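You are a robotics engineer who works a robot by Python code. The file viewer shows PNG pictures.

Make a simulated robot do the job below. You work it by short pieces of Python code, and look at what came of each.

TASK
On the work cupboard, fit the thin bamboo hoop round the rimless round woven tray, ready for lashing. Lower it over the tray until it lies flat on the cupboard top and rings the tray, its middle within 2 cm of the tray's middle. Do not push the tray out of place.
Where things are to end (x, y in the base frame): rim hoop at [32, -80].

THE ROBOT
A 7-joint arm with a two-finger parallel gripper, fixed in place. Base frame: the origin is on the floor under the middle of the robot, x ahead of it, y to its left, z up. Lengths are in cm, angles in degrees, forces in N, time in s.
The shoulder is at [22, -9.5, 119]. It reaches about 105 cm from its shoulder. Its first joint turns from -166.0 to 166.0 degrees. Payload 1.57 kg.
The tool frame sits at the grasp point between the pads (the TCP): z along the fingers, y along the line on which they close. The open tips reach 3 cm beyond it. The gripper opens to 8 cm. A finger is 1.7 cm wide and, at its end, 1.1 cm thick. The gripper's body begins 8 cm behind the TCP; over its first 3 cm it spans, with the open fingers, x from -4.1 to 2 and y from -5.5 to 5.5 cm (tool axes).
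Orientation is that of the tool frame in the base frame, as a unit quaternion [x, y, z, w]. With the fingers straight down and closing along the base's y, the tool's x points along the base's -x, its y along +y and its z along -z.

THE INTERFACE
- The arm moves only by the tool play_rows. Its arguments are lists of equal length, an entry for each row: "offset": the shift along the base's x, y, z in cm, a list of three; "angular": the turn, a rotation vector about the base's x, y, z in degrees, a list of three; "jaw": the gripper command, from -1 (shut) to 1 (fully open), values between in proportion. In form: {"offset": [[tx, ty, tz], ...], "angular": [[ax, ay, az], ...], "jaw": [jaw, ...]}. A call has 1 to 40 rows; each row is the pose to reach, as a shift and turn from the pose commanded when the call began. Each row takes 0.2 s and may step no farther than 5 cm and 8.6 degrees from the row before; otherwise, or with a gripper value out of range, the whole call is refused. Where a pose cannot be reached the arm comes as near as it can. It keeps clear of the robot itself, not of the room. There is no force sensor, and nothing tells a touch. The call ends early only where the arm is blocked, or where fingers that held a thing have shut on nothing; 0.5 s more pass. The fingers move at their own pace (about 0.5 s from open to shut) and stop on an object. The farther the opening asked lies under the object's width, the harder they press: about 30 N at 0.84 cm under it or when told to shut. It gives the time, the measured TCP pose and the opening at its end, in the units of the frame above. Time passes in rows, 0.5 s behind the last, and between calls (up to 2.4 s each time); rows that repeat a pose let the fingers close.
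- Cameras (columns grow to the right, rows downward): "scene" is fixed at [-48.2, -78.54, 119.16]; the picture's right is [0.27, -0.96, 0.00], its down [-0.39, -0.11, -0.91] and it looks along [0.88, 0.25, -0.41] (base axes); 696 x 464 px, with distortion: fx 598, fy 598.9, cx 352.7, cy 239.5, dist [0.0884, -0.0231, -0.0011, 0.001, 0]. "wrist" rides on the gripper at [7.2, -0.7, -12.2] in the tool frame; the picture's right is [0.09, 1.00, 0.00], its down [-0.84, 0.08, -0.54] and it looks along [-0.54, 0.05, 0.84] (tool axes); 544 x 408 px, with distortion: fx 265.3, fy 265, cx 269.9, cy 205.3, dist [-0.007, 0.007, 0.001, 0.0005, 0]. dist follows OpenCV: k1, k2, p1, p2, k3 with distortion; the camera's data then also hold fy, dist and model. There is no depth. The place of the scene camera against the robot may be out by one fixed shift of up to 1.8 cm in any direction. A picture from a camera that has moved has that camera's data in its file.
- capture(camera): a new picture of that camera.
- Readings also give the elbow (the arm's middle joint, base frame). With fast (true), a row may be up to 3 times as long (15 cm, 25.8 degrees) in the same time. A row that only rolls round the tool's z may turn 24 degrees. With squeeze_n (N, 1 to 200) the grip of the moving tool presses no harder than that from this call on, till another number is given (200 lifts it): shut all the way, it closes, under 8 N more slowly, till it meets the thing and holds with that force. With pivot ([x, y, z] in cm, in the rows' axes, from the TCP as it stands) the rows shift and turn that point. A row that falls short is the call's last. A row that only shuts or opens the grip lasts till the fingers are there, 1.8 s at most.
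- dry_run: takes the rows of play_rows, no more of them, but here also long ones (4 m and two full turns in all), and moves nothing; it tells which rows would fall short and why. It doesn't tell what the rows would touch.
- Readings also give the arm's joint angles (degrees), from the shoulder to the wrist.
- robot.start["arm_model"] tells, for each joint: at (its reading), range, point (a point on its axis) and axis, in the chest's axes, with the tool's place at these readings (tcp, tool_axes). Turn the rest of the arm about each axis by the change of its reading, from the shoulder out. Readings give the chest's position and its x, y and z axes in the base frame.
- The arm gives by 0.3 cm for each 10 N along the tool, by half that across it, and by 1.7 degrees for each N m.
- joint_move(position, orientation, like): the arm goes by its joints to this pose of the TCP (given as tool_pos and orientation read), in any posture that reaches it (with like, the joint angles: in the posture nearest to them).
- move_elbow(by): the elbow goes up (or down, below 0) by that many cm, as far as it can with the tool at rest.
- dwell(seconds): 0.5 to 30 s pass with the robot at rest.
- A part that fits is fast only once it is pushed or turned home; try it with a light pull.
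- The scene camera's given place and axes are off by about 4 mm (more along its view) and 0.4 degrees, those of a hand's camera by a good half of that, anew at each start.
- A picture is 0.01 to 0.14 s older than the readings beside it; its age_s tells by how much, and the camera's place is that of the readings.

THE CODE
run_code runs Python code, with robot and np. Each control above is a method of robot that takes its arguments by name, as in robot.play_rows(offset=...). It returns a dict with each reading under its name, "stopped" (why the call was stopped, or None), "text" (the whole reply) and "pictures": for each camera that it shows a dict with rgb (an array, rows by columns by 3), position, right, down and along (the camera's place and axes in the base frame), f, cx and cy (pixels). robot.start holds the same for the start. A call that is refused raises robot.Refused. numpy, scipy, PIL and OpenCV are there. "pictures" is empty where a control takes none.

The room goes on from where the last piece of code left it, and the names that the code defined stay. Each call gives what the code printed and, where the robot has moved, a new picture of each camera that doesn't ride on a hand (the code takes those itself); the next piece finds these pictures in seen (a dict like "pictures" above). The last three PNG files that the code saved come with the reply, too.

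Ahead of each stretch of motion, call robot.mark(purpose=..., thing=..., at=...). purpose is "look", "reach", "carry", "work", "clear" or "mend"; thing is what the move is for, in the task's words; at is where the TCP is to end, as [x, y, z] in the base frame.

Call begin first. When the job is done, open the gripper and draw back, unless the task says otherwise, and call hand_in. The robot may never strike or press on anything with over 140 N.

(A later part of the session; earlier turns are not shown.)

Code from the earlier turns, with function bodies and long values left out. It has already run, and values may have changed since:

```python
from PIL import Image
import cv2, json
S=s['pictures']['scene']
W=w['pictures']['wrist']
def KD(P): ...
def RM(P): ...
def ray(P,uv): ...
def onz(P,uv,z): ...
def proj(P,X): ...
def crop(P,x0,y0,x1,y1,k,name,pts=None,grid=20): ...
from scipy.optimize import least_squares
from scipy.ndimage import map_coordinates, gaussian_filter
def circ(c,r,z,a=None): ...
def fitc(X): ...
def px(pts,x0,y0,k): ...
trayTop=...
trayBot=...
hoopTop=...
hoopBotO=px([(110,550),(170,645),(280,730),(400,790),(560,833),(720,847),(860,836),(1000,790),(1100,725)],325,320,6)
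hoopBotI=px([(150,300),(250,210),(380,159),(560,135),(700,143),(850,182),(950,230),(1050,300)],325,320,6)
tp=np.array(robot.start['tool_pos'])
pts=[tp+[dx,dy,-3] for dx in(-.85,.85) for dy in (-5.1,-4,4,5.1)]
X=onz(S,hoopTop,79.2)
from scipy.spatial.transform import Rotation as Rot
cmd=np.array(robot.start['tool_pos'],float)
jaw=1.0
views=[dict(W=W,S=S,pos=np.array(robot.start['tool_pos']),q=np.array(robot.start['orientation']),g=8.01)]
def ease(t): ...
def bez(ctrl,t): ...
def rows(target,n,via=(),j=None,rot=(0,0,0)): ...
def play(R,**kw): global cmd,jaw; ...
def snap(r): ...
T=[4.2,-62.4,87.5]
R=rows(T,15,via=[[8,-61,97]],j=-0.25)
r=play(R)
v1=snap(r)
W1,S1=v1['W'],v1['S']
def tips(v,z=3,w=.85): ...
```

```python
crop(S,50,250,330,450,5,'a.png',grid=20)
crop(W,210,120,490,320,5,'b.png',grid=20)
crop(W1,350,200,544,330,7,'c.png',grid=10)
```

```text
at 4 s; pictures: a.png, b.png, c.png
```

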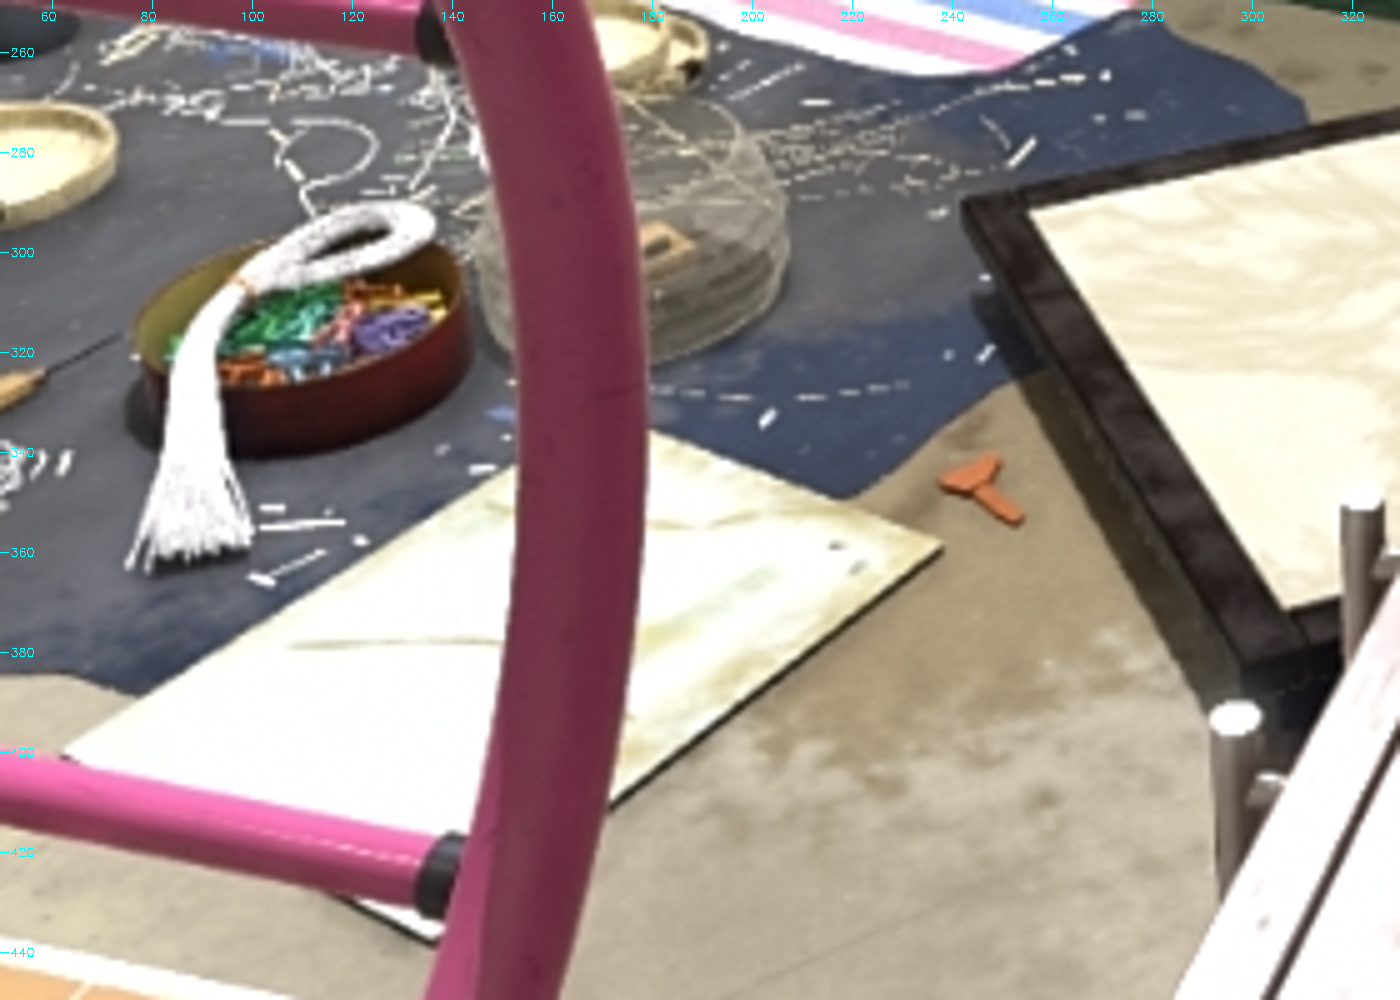

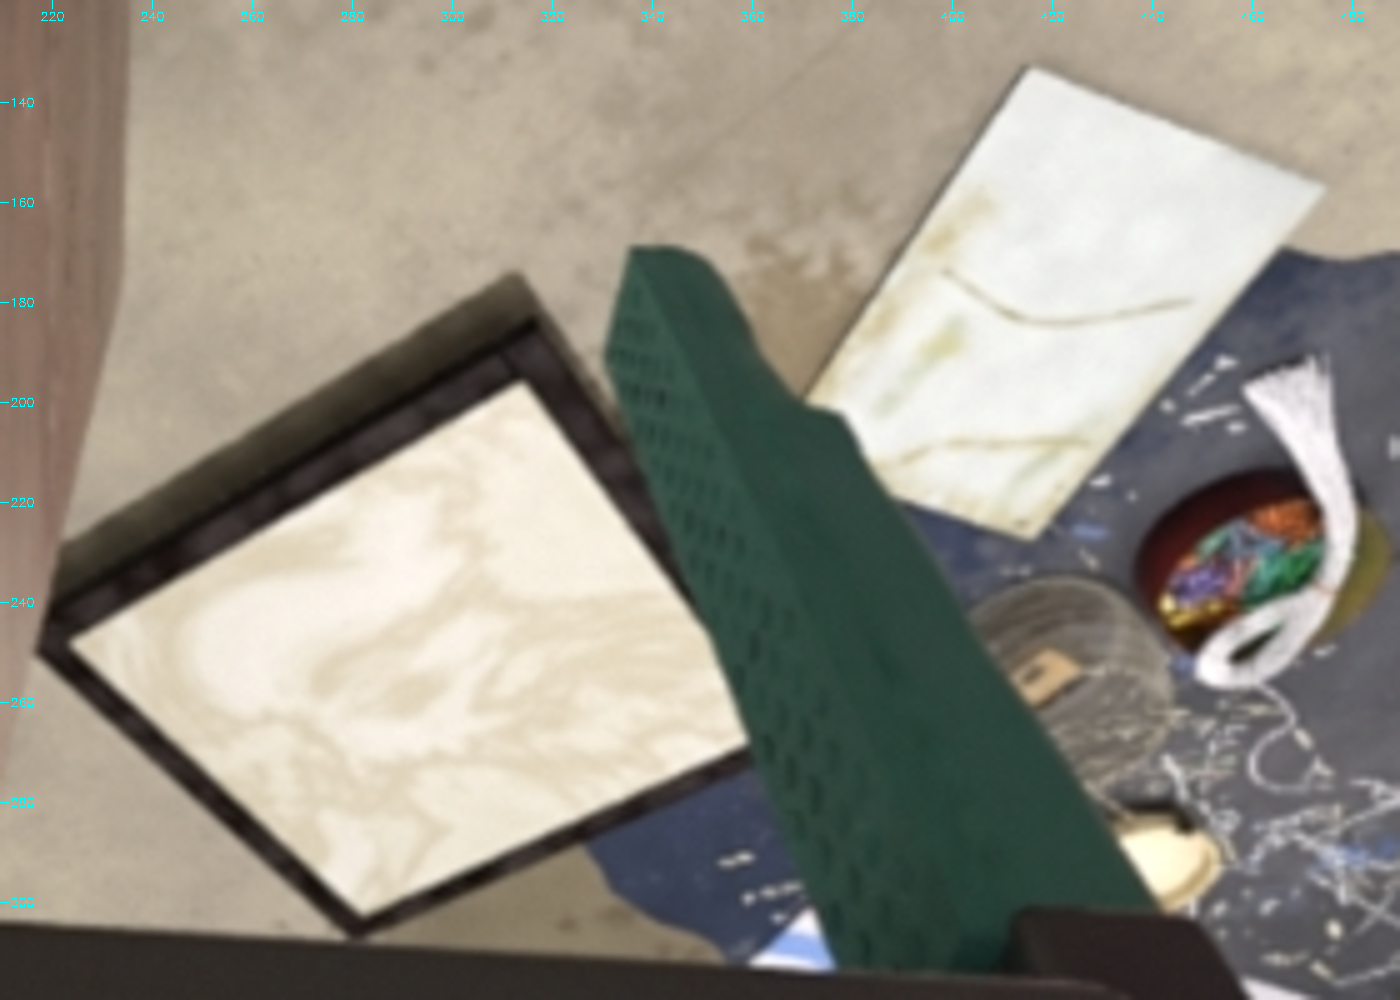

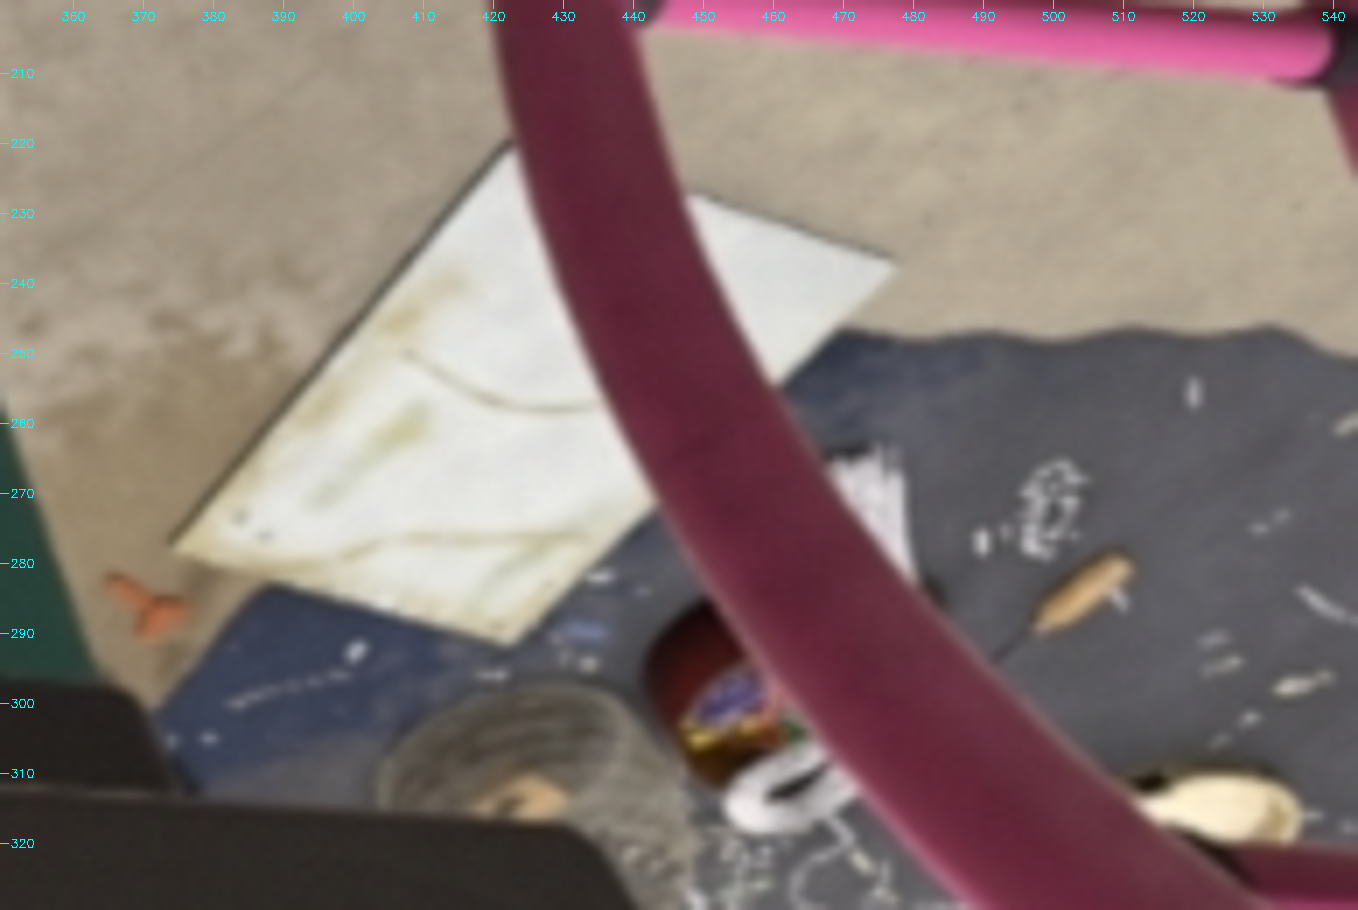

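```python
def gray(P): return P['rgb'].astype(float)
def ridge(P,X,half=7,minc=35):
    # middle of the bright top face of the hoop across the projected curve X
    uv=proj(P,X); t=np.roll(uv,-1,0)-np.roll(uv,1,0); t/=np.linalg.norm(t,axis=1)[:,None]; n=np.c_[t[:,1],-t[:,0]]
    G=gray(P)[...,:2].mean(2); H,Wd=G.shape; s=np.arange(-half,half+.01,.1); out=[]
    for i,(p,d) in enumerate(zip(uv,n)):
        q=p+s[:,None]*d
        if q.min()<1 or q[:,0].max()>Wd-2 or q[:,1].max()>H-2: continue
        g=map_coordinates(G,[q[:,1],q[:,0]],order=3); k=g.argmax()
        if k<15 or k>len(s)-15: continue
        dg=np.gradient(g); a=max(0,k-50)+dg[max(0,k-50):k].argmax(); b=k+dg[k:k+50].argmin()
        if g[k]-g[max(0,a-15)]<minc or g[k]-g[min(len(s)-1,b+15)]<minc: continue
        out.append([*(p+d*(s[a]+s[b])/2),i,s[b]-s[a]])
    return np.array(out)
h1=px([(480,5),(570,75),(640,170),(675,290),(668,400),(620,490),(480,567),(420,571),(320,550),(220,497),(130,420),(70,320),(40,200),(45,100),(90,10)],0,0,2.5)
for z in (78.5,79,79.5,80): print(z,fitc(onz(W1,h1,z)))
c,_=fitc(onz(W1,h1,79.3)); rW1=ridge(W1,circ(c,c[2],79.3))
c,_=fitc(onz(S,hoopTop,79.3)); rS=ridge(S1,circ(c,c[2],79.3),half=5,minc=25)
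crop(W1,0,0,300,250,4,'a.png',[(rW1[:,:2],(255,0,0))]); crop(S1,325,320,545,464,6,'b.png',[(rS[:,:2],(255,0,0))])
print(rW1[:,2:].round(1).tolist())
def ortho(P,x0,x1,y0,y1,z,k=20):
    xs=np.arange(x0,x1,1/k); ys=np.arange(y1,y0,-1/k); XX,YY=np.meshgrid(xs,ys)
    Xc=(np.c_[XX.ravel(),YY.ravel(),np.full(XX.size,z)]-P['position'])@RM(P).T
    uv=pj(P,Xc).reshape(*XX.shape,2).astype(np.float32)
    return cv2.remap(P['rgb'],uv[...,0],uv[...,1],cv2.INTER_CUBIC)
def pj(P,Xc):
    x=Xc[:,0]/Xc[:,2]; y=Xc[:,1]/Xc[:,2]; k1,k2,p1,p2,k3=P['dist']; r2=x*x+y*y; f=1+k1*r2+k2*r2*r2
    return np.c_[P['f']*(x*f+2*p1*x*y+p2*(r2+2*x*x))+P['cx'],P['fy']*(y*f+p1*(r2+2*y*y)+2*p2*x*y)+P['cy']]
Image.fromarray(np.hstack([ortho(S1,-8,28,-95,-55,78.2),ortho(W1,-8,28,-95,-55,78.2)])).save('c.png')
```

```text
78.5 (array([  4.41, -71.65,   9.68]), np.float64(0.061))
79 (array([  4.23, -71.44,   9.45]), np.float64(0.059))
79.5 (array([  4.06, -71.23,   9.22]), np.float64(0.058))
80 (array([  3.88, -71.02,   8.99]), np.float64(0.056))
[[0.0, 2.6], [1.0, 2.6], [2.0, 2.4], [3.0, 2.6], [4.0, 2.5], [5.0, 2.7], [6.0, 2.4], [7.0, 2.7], [8.0, 2.2], [9.0, 2.7], [10.0, 2.9], [26.0, 2.8], [27.0, 2.8], [28.0, 3.1], [29.0, 2.9], [30.0, 3.2], [31.0, 3.4], [32.0, 3.1], [33.0, 3.4], [34.0, 3.0], [35.0, 3.5], [36.0, 3.4], [37.0, 3.4], [38.0, 3.5], [39.0, 3.4], [40.0, 3.3], [41.0, 4.1], [42.0, 3.9], [43.0, 4.0], [44.0, 4.0], [45.0, 4.2], [46.0, 4.4], [47.0, 4.2], [48.0, 4.4], [49.0, 4.1], [50.0, 4.0], [51.0, 4.4], [52.0, 4.5], [53.0, 4.6], [54.0, 4.7], [55.0, 4.7], [56.0, 4.4], [57.0, 4.7], [58.0, 5.2], [59.0, 4.4], [60.0, 4.6], [61.0, 4.4], [62.0, 5.3], [63.0, 5.2], [64.0, 5.8], [65.0, 4.6], [66.0, 4.9], [67.0, 4.2], [68.0, 4.4], [69.0, 4.3], [70.0, 5.7], [71.0, 5.8], [72.0, 5.2], [73.0, 5.3], [74.0, 5.8], [75.0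, 5.9], [76.0, 6.0], [110.0, 6.6], [111.0, 6.9], [112.0, 6.6], [113.0, 6.6], [114.0, 6.6], [115.0, 6.6], [116.0, 6.4], [117.0, 6.1], [118.0, 6.2], [119.0, 5.9], [120.0, 5.8], [121.0, 6.1], [122.0, 5.5], [123.0, 5.4], [124.0, 5.7], [125.0, 5.2], [126.0, 5.0], [127.0, 5.1], [128.0, 4.5], [129.0, 4.6], [130.0, 4.6], [131.0, 4.5], [132.0, 4.2], [133.0, 4.4], [134.0, 5.0], [135.0, 5.1], [136.0, 4.7], [137.0, 4.5], [138.0, 4.8], [139.0, 4.5], [140.0, 4.4], [141.0, 4.1], [142.0, 4.0], [143.0, 4.4], [144.0, 4.0], [145.0, 4.2], [146.0, 4.2], [147.0, 4.0], [148.0, 4.0], [149.0, 3.9], [150.0, 3.9], [151.0, 3.8], [152.0, 3.3], [153.0, 3.2], [154.0, 3.1], [155.0, 3.1], [156.0, 3.1], [157.0, 2.9], [158.0, 3.0], [159.0, 2.8], [160.0, 3.0], [161.0, 2.6], [162.0, 2.9], [163.0, 2.6], [164.0, 2.7], [165.0, 2.5], [166.0, 2.5], [167.0, 2.7], [168.0, 2.5], [169.0, 2.6], [170.0, 2.6], [171.0, 2.7], [172.0, 2.5], [173.0, 2.5], [174.0, 2.6], [175.0, 2.6], [176.0, 2.5], [177.0, 2.4], [178.0, 2.6], [179.0, 2.4]]
at 4 s; pictures: a.png, b.png, c.png
```

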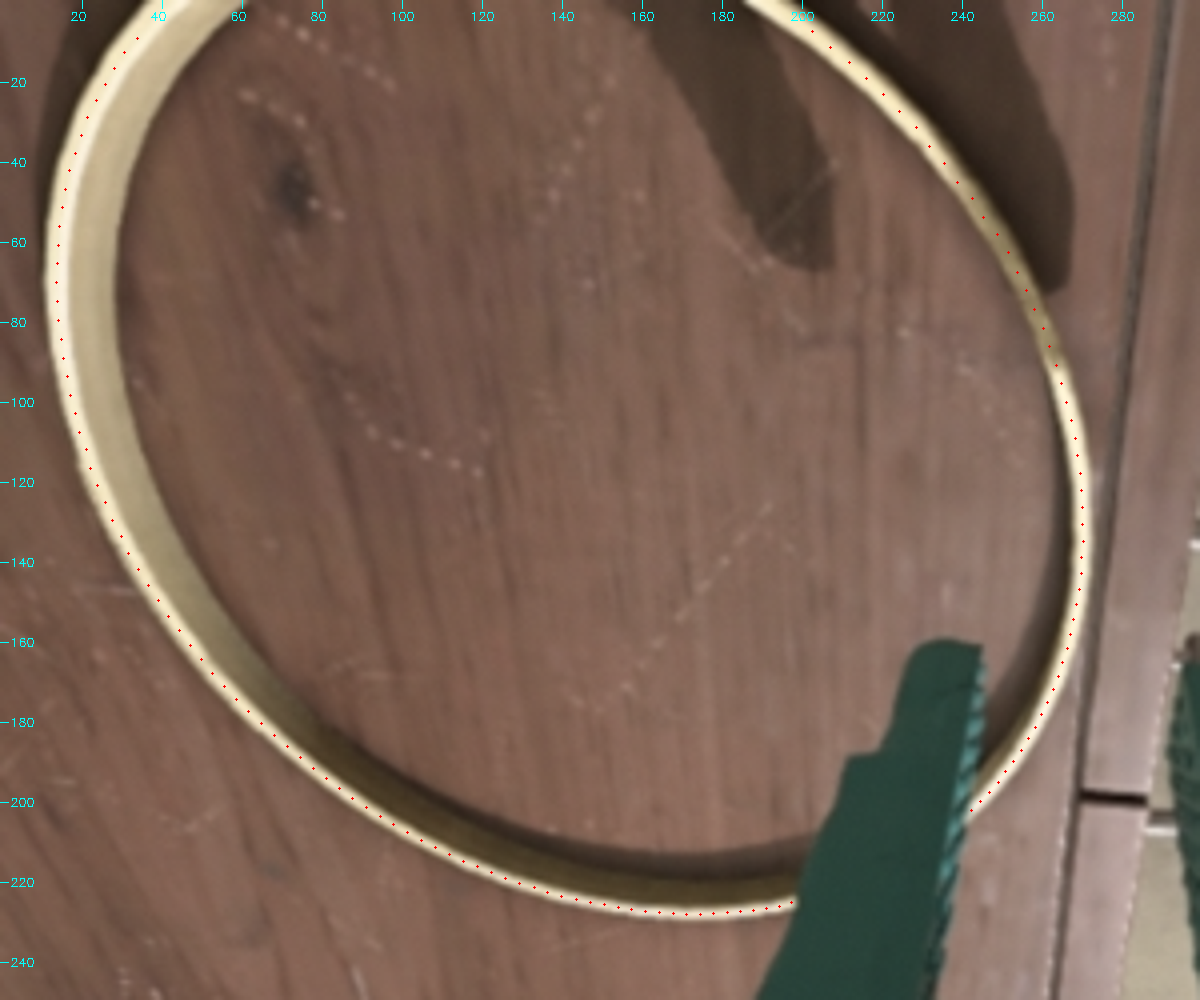

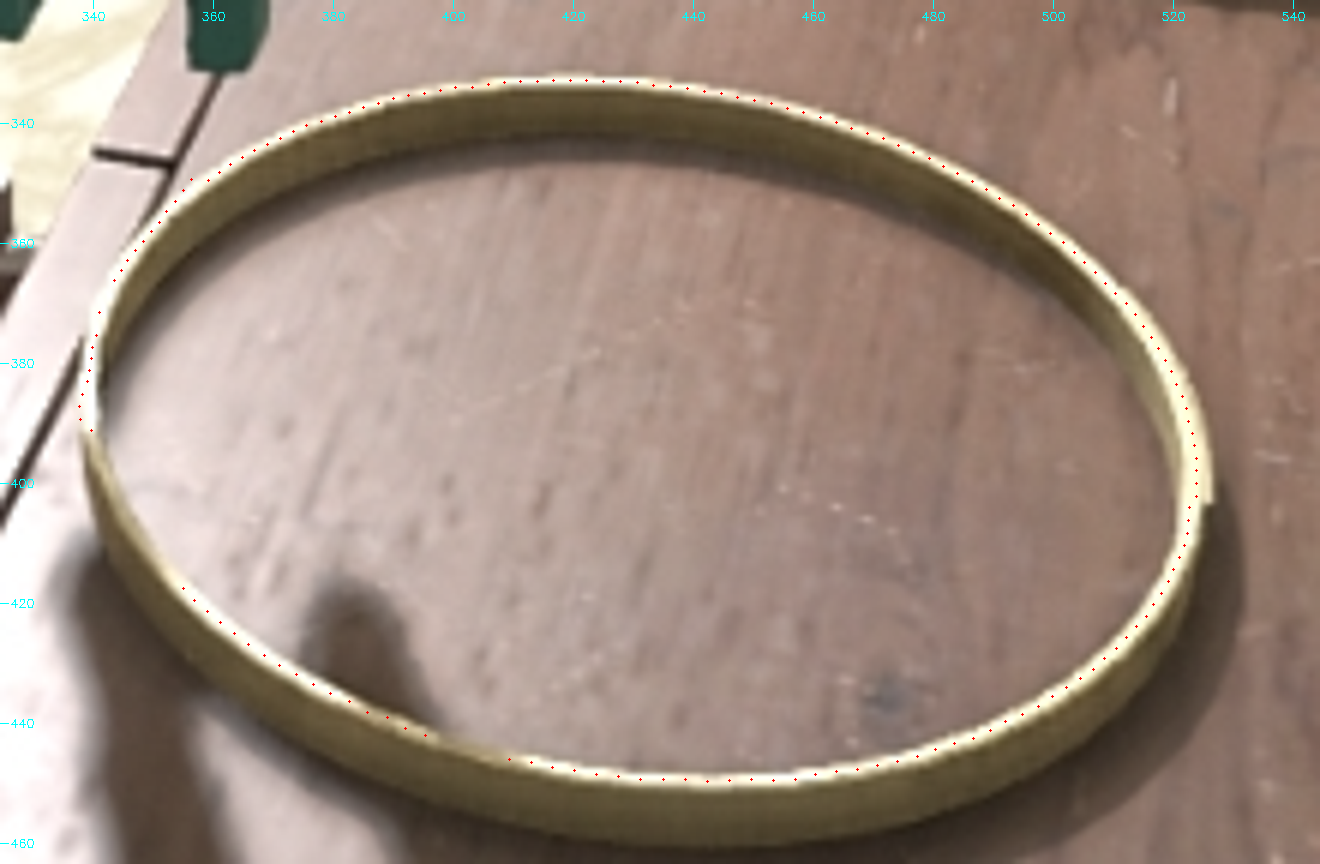

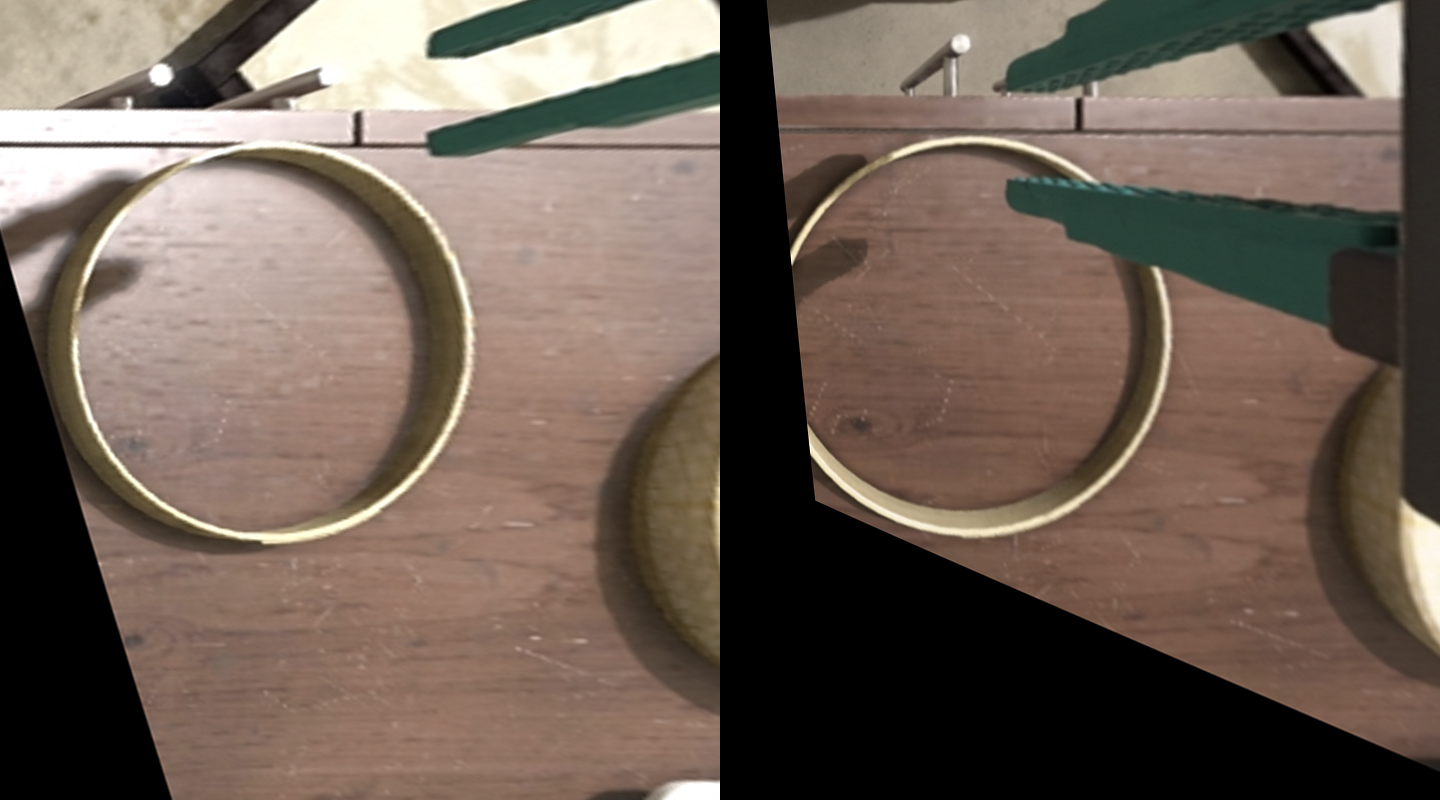

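```python
def hp(im):
    g=im.astype(np.float32).mean(2); return gaussian_filter(g,1.5)-gaussian_filter(g,7)
def match(Pa,Pb,centres,z,half=1.6,srch=1.5,thr=.6,k=20):
    out=[]
    for (x,y) in centres:
        A=hp(ortho(Pa,x-half-1,x+half+1,y-half-1,y+half+1,z,k))[k:-k,k:-k]; e=half+srch
        B=hp(ortho(Pb,x-e-1,x+e+1,y-e-1,y+e+1,z,k))[k:-k,k:-k]
        C=cv2.matchTemplate(B,A,cv2.TM_CCOEFF_NORMED); i,j=np.unravel_index(C.argmax(),C.shape)
        if C[i,j]<thr or i in(0,C.shape[0]-1) or j in(0,C.shape[1]-1): continue
        di=.5*(C[i-1,j]-C[i+1,j])/(C[i-1,j]-2*C[i,j]+C[i+1,j]); dj=.5*(C[i,j-1]-C[i,j+1])/(C[i,j-1]-2*C[i,j]+C[i,j+1])
        dx=(j+dj)/k-srch; dy=-((i+di)/k-srch)
        out.append((proj(Pa,[x,y,z])[0],proj(Pb,[x+dx,y+dy,z])[0],(x,y,round(dx,2),round(dy,2),round(float(C[i,j]),2))))
    return out
M=match(S1,W1,[(-.5,-76.5),(2.8,-76),(5.5,-70.5),(7.5,-73),(8,-76),(17.5,-81),(19,-87),(21,-87.5),(12,-83.5),(10.5,-86.5),(19,-83),(18,-77),(14,-86),(4,-78),(2,-72),(22,-63.8),(20,-75)],78.2,half=1.3,thr=.4)
for m in M: print(np.array(m[2]))
```

```text
[ -0.5  -76.5    0.25   1.     0.82]
[  2.8  -76.     0.15   0.99   0.88]
[ 5.50e+00 -7.05e+01  6.00e-02  8.70e-01  8.80e-01]
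[ 7.5e+00 -7.3e+01 -1.0e-02  9.3e-01  8.0e-01]
[ 8.00e+00 -7.60e+01  5.00e-02  1.01e+00  7.90e-01]
[ 17.5  -81.    -0.32   1.18   0.94]
[ 19.   -87.    -0.31   1.36   0.92]
[ 21.   -87.5   -0.4    1.38   0.92]
[ 12.   -83.5   -0.1    1.22   0.93]
[ 19.   -83.    -0.38   1.25   0.91]
[ 18.   -77.    -0.35   1.05   0.83]
[ 14.   -86.    -0.15   1.32   0.94]
[  4.   -78.     0.17   1.04   0.82]
[  2.   -72.     0.21   0.88   0.86]
[ 22.   -63.8   -0.52   0.69   0.9 ]
[ 20.   -75.    -0.42   1.04   0.88]
at 4 s; pictures: none, as the robot has not moved
```

```python
np.set_printoptions(suppress=True,precision=3,linewidth=160)
from scipy.interpolate import splprep, splev
def edge(P,pts,n=25,half=2,ch='lum'):
    tck,_=splprep(np.array(pts).T,s=0,k=min(3,len(pts)-1)); u=np.linspace(0,1,n); uv=np.array(splev(u,tck)).T; t=np.array(splev(u,tck,der=1)).T
    t/=np.linalg.norm(t,axis=1)[:,None]; N=np.c_[t[:,1],-t[:,0]]; I=gray(P); G=I.mean(2) if ch=='lum' else I[...,1]-I[...,2]
    s=np.arange(-half,half+.01,.1); out=[]
    for p,d,tt in zip(uv,N,t):
        if half>0:
            g=sum(map_coordinates(G,[(p+a*tt)[1]+s*d[1],(p+a*tt)[0]+s*d[0]],order=3,mode='nearest') for a in(-2,-1,0,1,2))
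            p=p+d*s[np.abs(np.gradient(g)).argmax()]
        out.append([*p,*d])
    return np.array(out)
def outward(P,E,c):
    E=E.copy(); s=np.sign(((E[:,:2]-proj(P,c))*E[:,2:]).sum(1)); E[:,2:]*=s[:,None]; return E
tc=[32.3,-80,79.3]
sil=[('S',0,outward(S,edge(S,trayTop[:13],30),tc),1,.4),
     ('S',0,outward(S,edge(S,trayBot,14,half=0),tc),0,.7),
     ('W',0,outward(W,edge(W,px([(10,534),(60,531),(130,515),(170,502)],0,0,5),8),tc),1,.4),
     ('W',0,outward(W,edge(W,px([(303,10),(325,80),(342,180),(346,250),(335,330),(305,405),(265,455)],0,0,5),16),tc),0,.5),
     ('W',1,outward(W1,edge(W1,px([(243,700),(231,760),(250,830),(320,905),(400,960)],0,200,6),12),tc),1,.4),
     ('W',1,outward(W1,edge(W1,px([(350,555),(420,513),(520,485),(620,479),(760,497),(880,535),(960,572)],0,200,6),10,half=0),tc),0,1.)]
P_=lambda p,x0,y0,k: px([p],x0,y0,k)[0]
free=[ # lists of (cam,view,uv), plane flag
 ([('S',0,P_((137,988),280,270,8)),('W',1,P_((1027,421),200,90,8))],0),
 ([('S',0,P_((484,603),280,270,8)),('W',1,P_((695,880),200,90,8))],0),
 ([('S',0,P_((218,816),280,270,8)),('W',0,P_((523,381),210,120,5))],0),
 ([('S',0,P_((62,756),50,250,5)),('W',0,P_((1327,186),210,120,5)),('W',1,P_((897,263),350,200,7))],0),
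 ([('S',0,P_((944,544),50,250,5)),('W',1,P_((170,550),350,200,7))],0),
 ([('W',0,P_((1033,540),210,120,5)),('W',1,P_((512,646),350,200,7))],0),
 ([('S',0,P_((767,419),50,250,5)),('W',1,P_((356,651),350,200,7))],0),
 ([('S',0,P_((482,468),50,250,5)),('W',0,P_((1101,482),210,120,5)),('W',1,P_((600,576),350,200,7))],0),
 ([('S',0,P_((835,546),50,250,5)),('W',1,P_((265,535),350,200,7))],0),
]+[([('S',0,a),('W',1,b)],1) for a,b,_ in M]
# finger tip inner corners: (cam,view,uv,sx,sy)
fing=[('W',0,P_((270,187),150,120,5),1,-1),('W',0,P_((930,246),150,120,5),1,1),('W',0,P_((903,358),150,120,5),-1,1),('W',0,P_((274,303),150,120,5),-1,-1),
      ('W',1,P_((366,569),200,90,8),1,-1),('W',1,P_((763,604),200,90,8),1,1),
      ('S',1,P_((386,456),280,270,8),1,1),('S',1,P_((423,397),280,270,8),-1,1),('S',1,P_((610,493),280,270,8),1,-1),
      ('S',0,P_((222,923),270,0,7),1,1),('S',0,P_((245,908),270,0,7),-1,1),('S',0,P_((575,949),270,0,7),1,-1)]
seam=[('W',0,px([(757,10),(790,300),(820,570),(855,860)],0,0,5)),('W',1,px([(652,20),(615,350),(575,690),(537,1020)],200,90,8)),('S',0,px([(890,20),(760,290),(630,550),(400,1000)],280,270,8))]
ok=lambda r,bad: r[[not any(a<=i<=b for a,b in bad) for i in r[:,2]],:2]
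hoopObs=[('W',1,ok(rW1,[(105,156)])[::2]),('S',0,ok(rS,[(25,80),(130,156)])[::2])]
hoopIn=[('W',1,px([(200,45),(150,120),(118,220),(115,300),(135,420),(185,540),(260,650),(430,800),(560,857),(690,877)],0,0,4),-1),('S',0,hoopBotO,1),('S',0,hoopBotI,-1)]
Rt=[Rot.from_quat(v['q']).as_matrix() for v in views]
Rc0=RM(W1)@Rt[1]; pc0=Rt[1].T@(W1['position']-v1['pos']); print(pc0,Rt[0].T@(W['position']-views[0]['pos']))
def tool(v):
    R=RM(v['W']).T@Rc0; return R,v['pos']
spec=dict(sp=([0,0,0],1.),sr=([0,0,0],.35),wp=([0,0,0],.2),wr=([0,0,0],.22),zt=([78],5),hc=([4,-71.5],5),hr=([9.5],2),hh=([1.2],.5),ht=([.3],.03),tc=([32,-80],3),tr=([9.3],2),th=([2.7],1),tb=([.35],.1),bias=([.4],.3),fz=([3],.1),fw=([.75],.1),fg=([0],.06),seam=([-61,0],2))
def cams(p,cam,i):
    if cam=='S':
        R=Rot.from_rotvec(np.radians(p['sr'])).as_matrix()@RM(S); return dict(S,position=S['position']+p['sp'],right=R[0],down=R[1],along=R[2],rgb=views[i]['S']['rgb'])
    Rt,t=toolp(p,i); R=Rot.from_rotvec(np.radians(p['wr'])).as_matrix()@Rc0@Rt.T
    return dict(views[i]['W'],position=t+Rt@(pc0+p['wp']),right=R[0],down=R[1],along=R[2])
def toolp(p,i):
    R,t=tool(views[i]); return Rot.from_rotvec(np.radians(p.get(f'vr{i}',np.zeros(3)))).as_matrix()@R,t+p.get(f'vp{i}',0)
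def pr(P,X): return pj(P,(np.array(X,float).reshape(-1,3)-P['position'])@np.array([P['right'],P['down'],P['along']]).T)
def cres(P,uv,c,r,z):
    f=lambda uv:np.hypot(*(onz(P,uv,z)[:,:2]-c).T)-r
    a=f(uv); return a/np.hypot(f(uv+[1,0])-a,f(uv+[0,1])-a)
def trayres(P,uv,p):
    z,h,b,r=p['zt'][0],p['th'][0],p['tb'][0],p['tr'][0]
    return np.min([cres(P,uv,p['tc'],rr,zz) for rr,zz in((r-b,z),(r,z+b),(r,z+h/2),(r,z+h-b),(r-b,z+h))],0)
extra=[]
def resid(p):
    C={('W',i):cams(p,'W',i) for i in range(len(views))}; CS=cams(p,'S',0); cam=lambda c,i:CS if c=='S' else C[c,i]; o={}
    o['prior']=np.concatenate([(p[k]-np.array(v[0]))/v[1] for k,v in sp.items()])
    o['free']=np.concatenate([(pr(cam(c,i),[*p[f'X{n}'][:2],p['zt'][0] if fl else p[f'X{n}'][2]])[0]-uv)/(.35 if fl else .6) for n,(ob,fl) in enumerate(free) for c,i,uv in ob])
    f=[]
    for c,i,uv,sx,sy in fing:
        R,t=toolp(p,i); f.append((pr(cam(c,i),t+R@[sx*p['fw'][0],sy*(views[i]['g']/2+p['fg'][0]),p['fz'][0]])[0]-uv)/(.6 if c=='S' else 1.))
    o['fing']=np.concatenate(f); zt=p['zt'][0]
    o['seam']=np.concatenate([(lambda X:(X[:,1]-p['seam'][0]-p['seam'][1]*X[:,0]/100)/.08)(onz(cam(c,i),uv,zt)) for c,i,uv in seam])
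    o['hoop']=np.concatenate([cres(cam(c,i),uv,p['hc'],p['hr'][0],zt+p['hh'][0])/.5 for c,i,uv in hoopObs])
    o['hoopb']=np.concatenate([cres(cam(c,i),uv,p['hc'],p['hr'][0]+s*p['ht'][0]/2,zt)/.8 for c,i,uv,s in hoopIn])
    o['tray']=np.concatenate([(trayres(cam(c,i),E[:,:2],p)-b*p['bias'][0])/sg for c,i,E,b,sg in sil])
    for n,e in enumerate(extra): o[f'e{n}']=e(p,cam)
    return o
def solve():
    global sp
    sp=dict(spec)
    for i in range(len(views)): sp[f'vp{i}']=([0,0,0],.05); sp[f'vr{i}']=([0,0,0],.08)
    for n,(ob,fl) in enumerate(free):
        A=np.zeros((3,3)); b=np.zeros(3)
        for c,i,uv in ob:
            P=views[i][c]; d=ray(P,uv)[0]; Q=np.eye(3)-np.outer(d,d); A+=Q; b+=Q@P['position']
        sp[f'X{n}']=(onz(views[ob[0][1]][ob[0][0]],ob[0][2],78)[0,:2] if fl else np.linalg.solve(A,b),100)
    ks=list(sp); ix=np.cumsum([0]+[len(sp[k][0]) for k in ks]); un=lambda x:{k:x[a:b] for k,a,b in zip(ks,ix[:-1],ix[1:])}
    r=least_squares(lambda x:np.concatenate(list(resid(un(x)).values())),np.concatenate([np.array(sp[k][0],float) for k in ks]),loss='soft_l1',f_scale=2,x_scale='jac',max_nfev=25)
    p=un(r.x); sd=un(np.sqrt(np.diag(np.linalg.inv(r.jac.T@r.jac))))
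    for k in ks:
        if k[0]!='X': print(k,p[k],'+-',sd[k])
    print({k:round(float(np.sqrt((v**2).mean())),2) for k,v in resid(p).items()}); return p
p=solve(); print(resid(p)['fing']); print([p[f'X{i}'] for i in range(9)])
```

```text
[  7.111  -0.496 -12.03 ] [  7.154  -0.52  -12.146]
sp [ 0.459  0.646 -0.259] +- [0.172 0.153 0.171]
sr [0.277 0.08  0.164] +- [0.079 0.11  0.077]
wp [ 0.333 -0.138 -0.088] +- [0.052 0.04  0.107]
wr [0.214 0.048 0.134] +- [0.102 0.108 0.113]
zt [77.906] +- [0.12]
hc [  4.054 -71.618] +- [0.075 0.062]
hr [9.478] +- [0.028]
hh [1.177] +- [0.021]
ht [0.277] +- [0.026]
tc [ 32.314 -79.697] +- [0.099 0.08 ]
tr [9.182] +- [0.042]
th [2.616] +- [0.065]
tb [0.258] +- [0.055]
bias [0.109] +- [0.257]
fz [3.019] +- [0.091]
fw [0.79] +- [0.027]
fg [0.08] +- [0.023]
seam [-61.641  -0.417] +- [0.069 0.238]
vp0 [-0.01  -0.012  0.025] +- [0.049 0.048 0.046]
vr0 [-0.023 -0.001  0.004] +- [0.066 0.078 0.068]
vp1 [ 0.008  0.011 -0.024] +- [0.049 0.047 0.046]
vr1 [ 0.018 -0.035  0.006] +- [0.065 0.077 0.067]
{'prior': 0.35, 'free': 0.2, 'fing': 0.31, 'seam': 0.37, 'hoop': 0.32, 'hoopb': 0.52, 'tray': 0.66}
[-0.22   0.109 -0.26  -0.178 -0.318 -0.699 -0.007 -0.115  0.155  0.031 -0.367 -0.059 -0.222  0.033 -0.388 -0.506 -0.634 -0.369  0.086  0.113  0.426 -0.295
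  0.096  0.255]
[array([  5.409, -56.002,  73.29 ]), array([ 10.005, -59.945,  77.728]), array([ 91.031, -24.255,   8.515]), array([69.142, 45.162,  0.202]), array([104.896,   5.744,  -2.073]), array([108.693,  33.352,   2.014]), array([114.479,  24.248,  -1.388]), array([102.57 ,  39.322,  -0.464]), array([101.546,  12.02 ,  -1.138])]
at 4 s; pictures: none, as the robot has not moved
```

```python
c=robot.capture(camera='wrist'); print(c['text'],c['pictures']['wrist']['position'],c['pictures']['wrist']['right'])
pc0=Rt[0].T@(W['position']-views[0]['pos'])
def tool(v):
    R=RM(v['W']).T@Rc0; return R,v['W']['position']-R@pc0
print(tool(views[0]),tool(views[1]))
p=solve()
```

```text
taken [ -3.01 -62.71  99.61] [-0.095  0.996  0.002]
(array([[-1.,  0.,  0.],
       [ 0.,  1., -0.],
       [-0., -0., -1.]]), array([ 39.457, -49.084,  98.756])) (array([[-1.   , -0.002, -0.   ],
       [-0.002,  1.   , -0.   ],
       [ 0.   ,  0.   , -1.   ]]), array([  4.143, -62.176,  87.464]))
sp [ 0.414  0.659 -0.301] +- [0.17  0.152 0.17 ]
sr [0.252 0.059 0.139] +- [0.079 0.109 0.076]
wp [ 0.321 -0.117 -0.028] +- [0.052 0.04  0.106]
wr [0.242 0.05  0.086] +- [0.102 0.108 0.111]
zt [77.853] +- [0.118]
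hc [  4.071 -71.611] +- [0.074 0.062]
hr [9.489] +- [0.028]
hh [1.175] +- [0.021]
ht [0.281] +- [0.026]
tc [ 32.32  -79.712] +- [0.099 0.08 ]
tr [9.173] +- [0.041]
th [2.639] +- [0.064]
tb [0.269] +- [0.054]
bias [0.196] +- [0.246]
fz [3.004] +- [0.09]
fw [0.792] +- [0.027]
fg [0.086] +- [0.023]
seam [-61.618  -0.515] +- [0.069 0.236]
vp0 [-0.003 -0.004 -0.004] +- [0.049 0.047 0.044]
vr0 [-0.015 -0.01  -0.005] +- [0.065 0.078 0.068]
vp1 [0.002 0.003 0.005] +- [0.049 0.047 0.044]
vr1 [ 0.013 -0.029  0.008] +- [0.065 0.077 0.067]
{'prior': 0.32, 'free': 0.2, 'fing': 0.3, 'seam': 0.36, 'hoop': 0.32, 'hoopb': 0.52, 'tray': 0.66}
at 4 s; pictures: none, as the robot has not moved
```

```python
R=rows(cmd+[-0.07,0.06,-6.08],7,j=-0.55)
for j in (-0.8,-1,-1):
    R['offset'].append(R['offset'][-1]); R['angular'].append([0,0,0]); R['jaw'].append(j)
robot.mark(purpose='reach',thing='rim hoop',at=[4.1,-62.1,81.4])
r=play(R); v2=snap(r); print(tool(v2))
crop(v2['S'],310,300,545,464,6,'b.png')
```

```text
time_s: 7.2
tool_pos: [3.93, -62.13, 81.54]
orientation: [-0.001, 1.0, -0.001, 0.0]
gripper_width: 0.26
joint angles: [110.5, 57.2, 2.0, 103.2, -10.4, 22.5, -110.9]
elbow: [8.4, -46.08, 139.16]
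joints allow a turn about the tool's z of: [360.0, -100.0]
chest position: [22.03, -0.3, 118.76]
chest axes: [[1.0, 0.0, -0.0004], [0.0, 1.0, 0.0019], [0.0004, -0.0019, 1.0]] None cmd [  4.13 -62.34  81.42]
(array([[-1.   , -0.005,  0.003],
       [-0.005,  1.   , -0.003],
       [-0.003, -0.003, -1.   ]]), array([  4.164, -62.219,  81.482]))
at 7 s; pictures: scene, w.png, b.png
```

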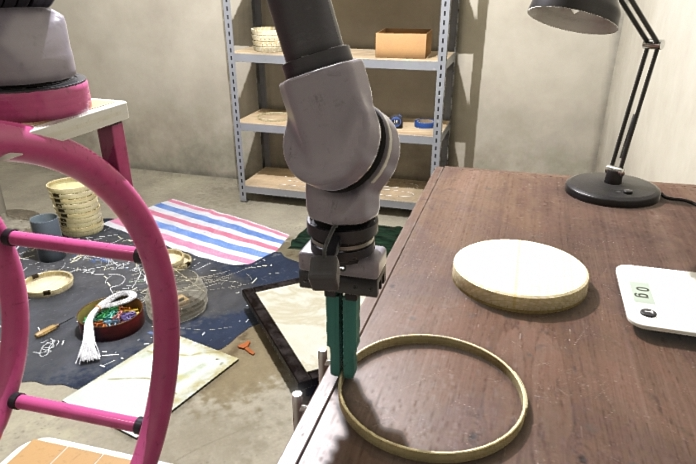

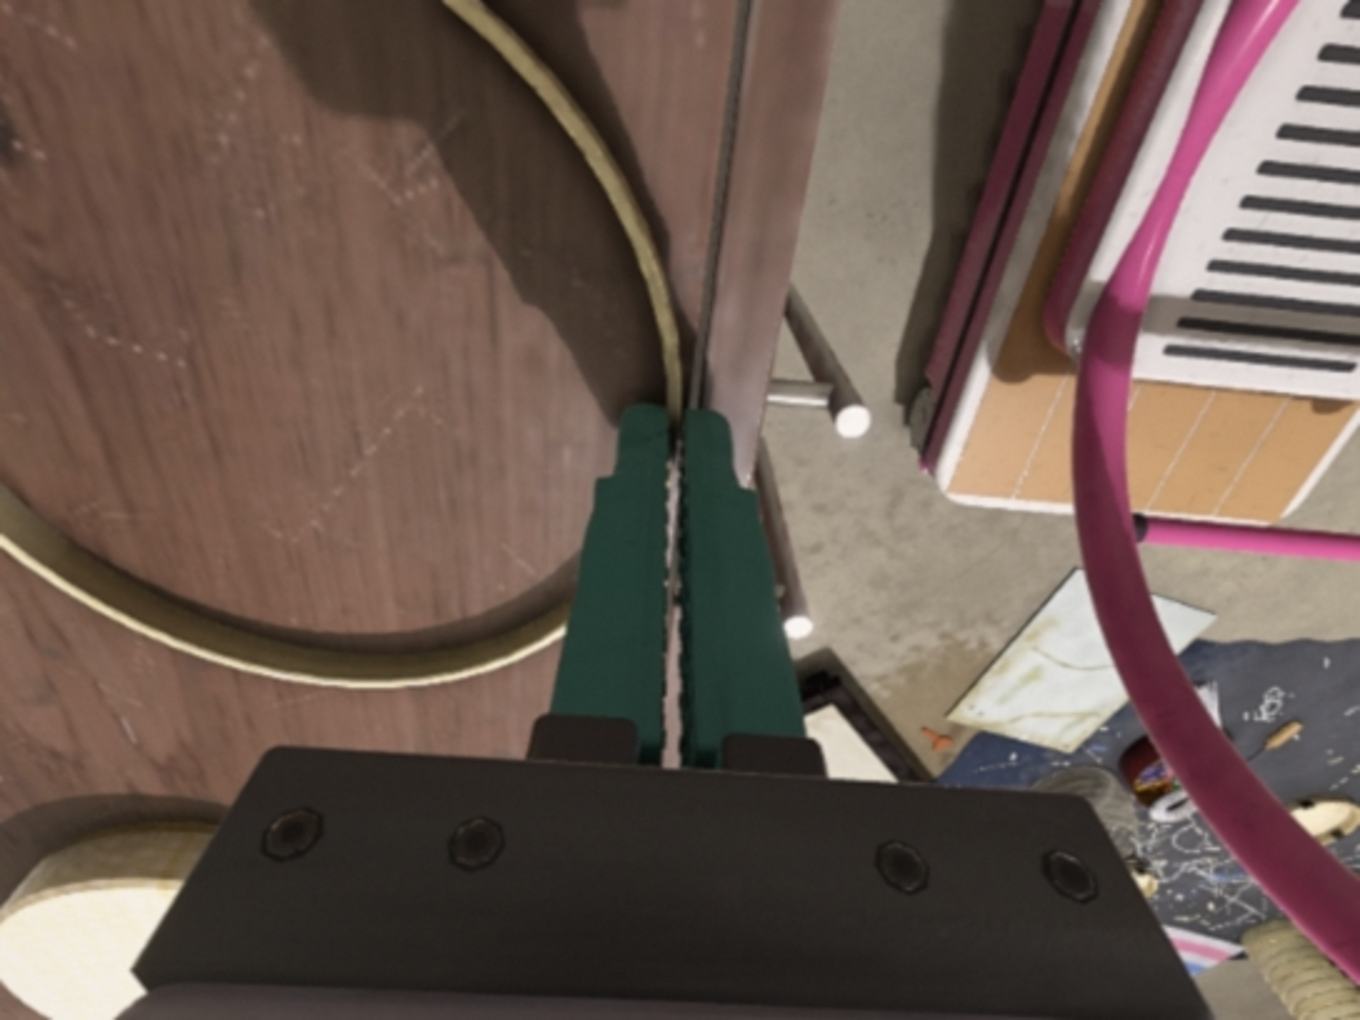

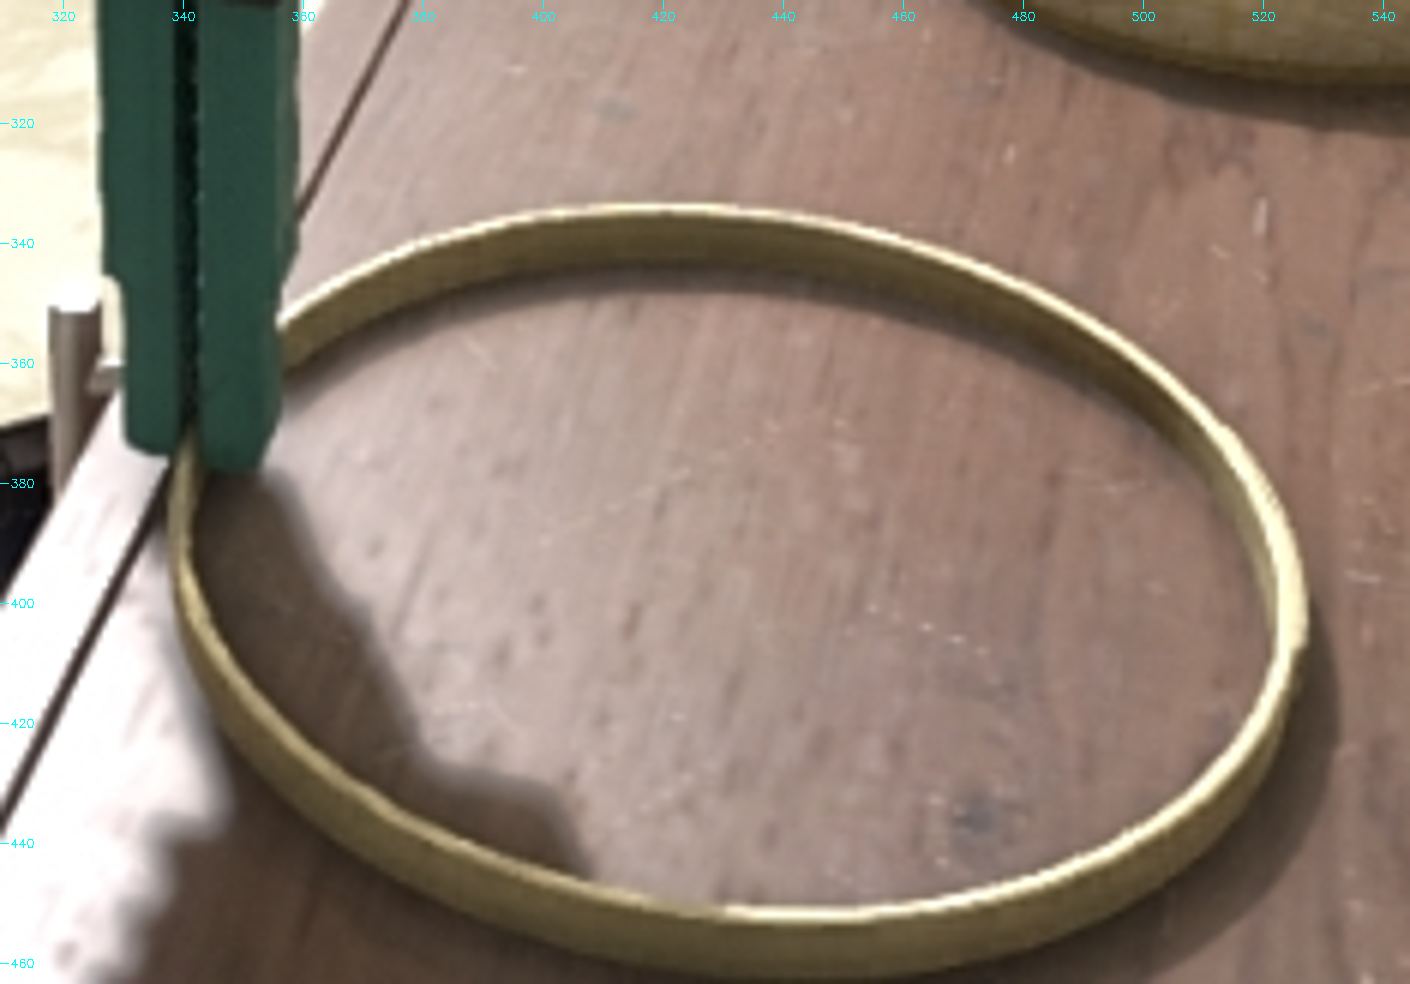

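```python
M2=match(cams(p,'W',1),cams(p,'W',2),[(2.8,-75.5),(5.5,-70.5),(7.5,-73),(8,-75.5),(4.5,-69),(-1.5,-71.5),(0,-71),(0,-67),(17.5,-81),(2,-72),(18,-77)],p['zt'][0],half=1.2,srch=.8,thr=.6)
for m in M2: print(np.array(m[2]))
free+=[([('W',1,a),('W',2,b)],1) for a,b,_ in M2]
free[0][0].append(('W',2,P_((851,421),0,0,2.5)))
fing+=[('S',2,P_((177,456),310,300,6),1,1),('S',2,P_((197,465),310,300,6),1,-1)]
seam+=[('W',2,px([(745,15),(722,200),(700,380)],0,0,2.5))]
p=solve()
def hoopX(h,r=None,dz=0,a=None):
    X=circ([0,0],p['hr'][0] if r is None else r,dz,a); return Rot.from_rotvec(np.radians([h[3],h[4],0])).apply(X)+h[:3]
def hres(P,uv,h,r=None,dz=0):
    Q=pr(P,hoopX(h,r,dz,np.linspace(0,2*np.pi,1440,endpoint=False))); k=((uv[:,None]-Q[None])**2).sum(2).argmin(1)
    t=Q[(k+1)%1440]-Q[k-1]; t/=np.linalg.norm(t,axis=1)[:,None]; d=uv-Q[k]; return d[:,0]*t[:,1]-d[:,1]*t[:,0]
def fithoop(obs,h0):
    r=least_squares(lambda h:np.concatenate([hres(P,uv,h)/.5 for P,uv in obs]),h0,loss='soft_l1',diff_step=None)
    print('hoop',r.x,'+-',np.sqrt(np.diag(np.linalg.inv(r.jac.T@r.jac))),'rms',r.fun.std()*.5); return r.x
h=np.array([*p['hc'],p['zt'][0]+p['hh'][0],0,0]); CW,CS=cams(p,'W',2),cams(p,'S',2)
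a=ok(ridge(CW,hoopX(h),half=9,minc=20),[(18,54),(105,156)]); b=ok(ridge(CS,hoopX(h),half=5,minc=25),[(20,80),(130,156)])
h2=fithoop([(CW,a),(CS,b)],h); Rr,t=toolp(p,2); print('tool',t,'hoop in tool',Rr.T@(h2[:3]-t),'near top',hoopX(h2,a=[np.pi/2]))
```

```text
[  2.8  -75.5    0.17  -0.16   0.98]
[  5.5  -70.5    0.16  -0.11   0.98]
[  7.5  -73.     0.19  -0.13   0.97]
[  8.   -75.5    0.2   -0.16   0.98]
[  4.5  -69.     0.15  -0.11   0.98]
[ -1.5  -71.5    0.13  -0.13   0.9 ]
[  0.   -71.     0.14  -0.13   0.97]
[ 17.5  -81.     0.32  -0.19   0.98]
[  2.   -72.     0.16  -0.13   0.98]
sp [ 0.581  0.55  -0.363] +- [0.15  0.142 0.166]
sr [0.235 0.142 0.187] +- [0.077 0.107 0.073]
wp [ 0.299 -0.137 -0.002] +- [0.05  0.038 0.103]
wr [ 0.228 -0.005  0.122] +- [0.099 0.105 0.107]
zt [77.878] +- [0.11]
hc [  4.153 -71.646] +- [0.069 0.052]
hr [9.476] +- [0.025]
hh [1.172] +- [0.021]
ht [0.282] +- [0.026]
tc [ 32.374 -79.686] +- [0.095 0.073]
tr [9.159] +- [0.04]
th [2.645] +- [0.063]
tb [0.269] +- [0.054]
bias [0.177] +- [0.246]
fz [2.996] +- [0.09]
fw [0.789] +- [0.027]
fg [0.078] +- [0.021]
seam [-61.67   -0.367] +- [0.056 0.215]
vp0 [-0.002 -0.013 -0.004] +- [0.049 0.047 0.044]
vr0 [-0.032 -0.01   0.009] +- [0.065 0.078 0.067]
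vp1 [ 0.057 -0.036  0.022] +- [0.044 0.04  0.037]
vr1 [-0.023 -0.061  0.047] +- [0.062 0.077 0.062]
vp2 [-0.057  0.051 -0.017] +- [0.045 0.041 0.04 ]
vr2 [ 0.058  0.032 -0.044] +- [0.08  0.077 0.07 ]
{'prior': 0.36, 'free': 0.2, 'fing': 0.43, 'seam': 0.35, 'hoop': 0.32, 'hoopb': 0.52, 'tray': 0.66}
hoop [  3.879 -71.697  79.071   0.112  -0.102] +- [0.016 0.009 0.017 0.093 0.051] rms 0.18183737667945848
tool [  4.107 -62.168  81.465] hoop in tool [ 0.271 -9.523  2.409] near top [[  3.879 -62.221  79.09 ]]
at 7 s; pictures: none, as the robot has not moved
```

```python
T=np.array([32.58,-70.33,88.0])
R=rows(T,16,via=[cmd+[0,0,8],[22,-67.3,91]])
print(robot.dry_run(**R)['text'])
robot.mark(purpose='carry',thing='rim hoop',at=[32.6,-70.2,83.7])
r=play(R); v3=snap(r); print(tool(v3))
crop(v3['S'],420,180,620,330,7,'b.png')
```

```text
every row is in reach
time_s: 10.7
tool_pos: [32.47, -70.19, 87.92]
orientation: [-0.001, 1.0, 0.0, 0.0]
gripper_width: 0.26
joint angles: [79.5, 54.0, -1.0, 94.0, -8.0, 36.9, -91.1]
elbow: [28.75, -46.52, 141.48]
joints allow a turn about the tool's z of: [330.0, -110.0]
chest position: [22.12, -0.19, 118.89]
chest axes: [[1.0, 0.0, -0.0007], [0.0, 1.0, 0.0021], [0.0007, -0.0021, 1.0]] None cmd [ 32.58 -70.33  88.  ]
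(array([[-1.   , -0.003,  0.003],
       [-0.003,  1.   , -0.001],
       [-0.003, -0.001, -1.   ]]), array([ 32.499, -70.276,  88.085]))
at 11 s; pictures: scene, w.png, b.png
```

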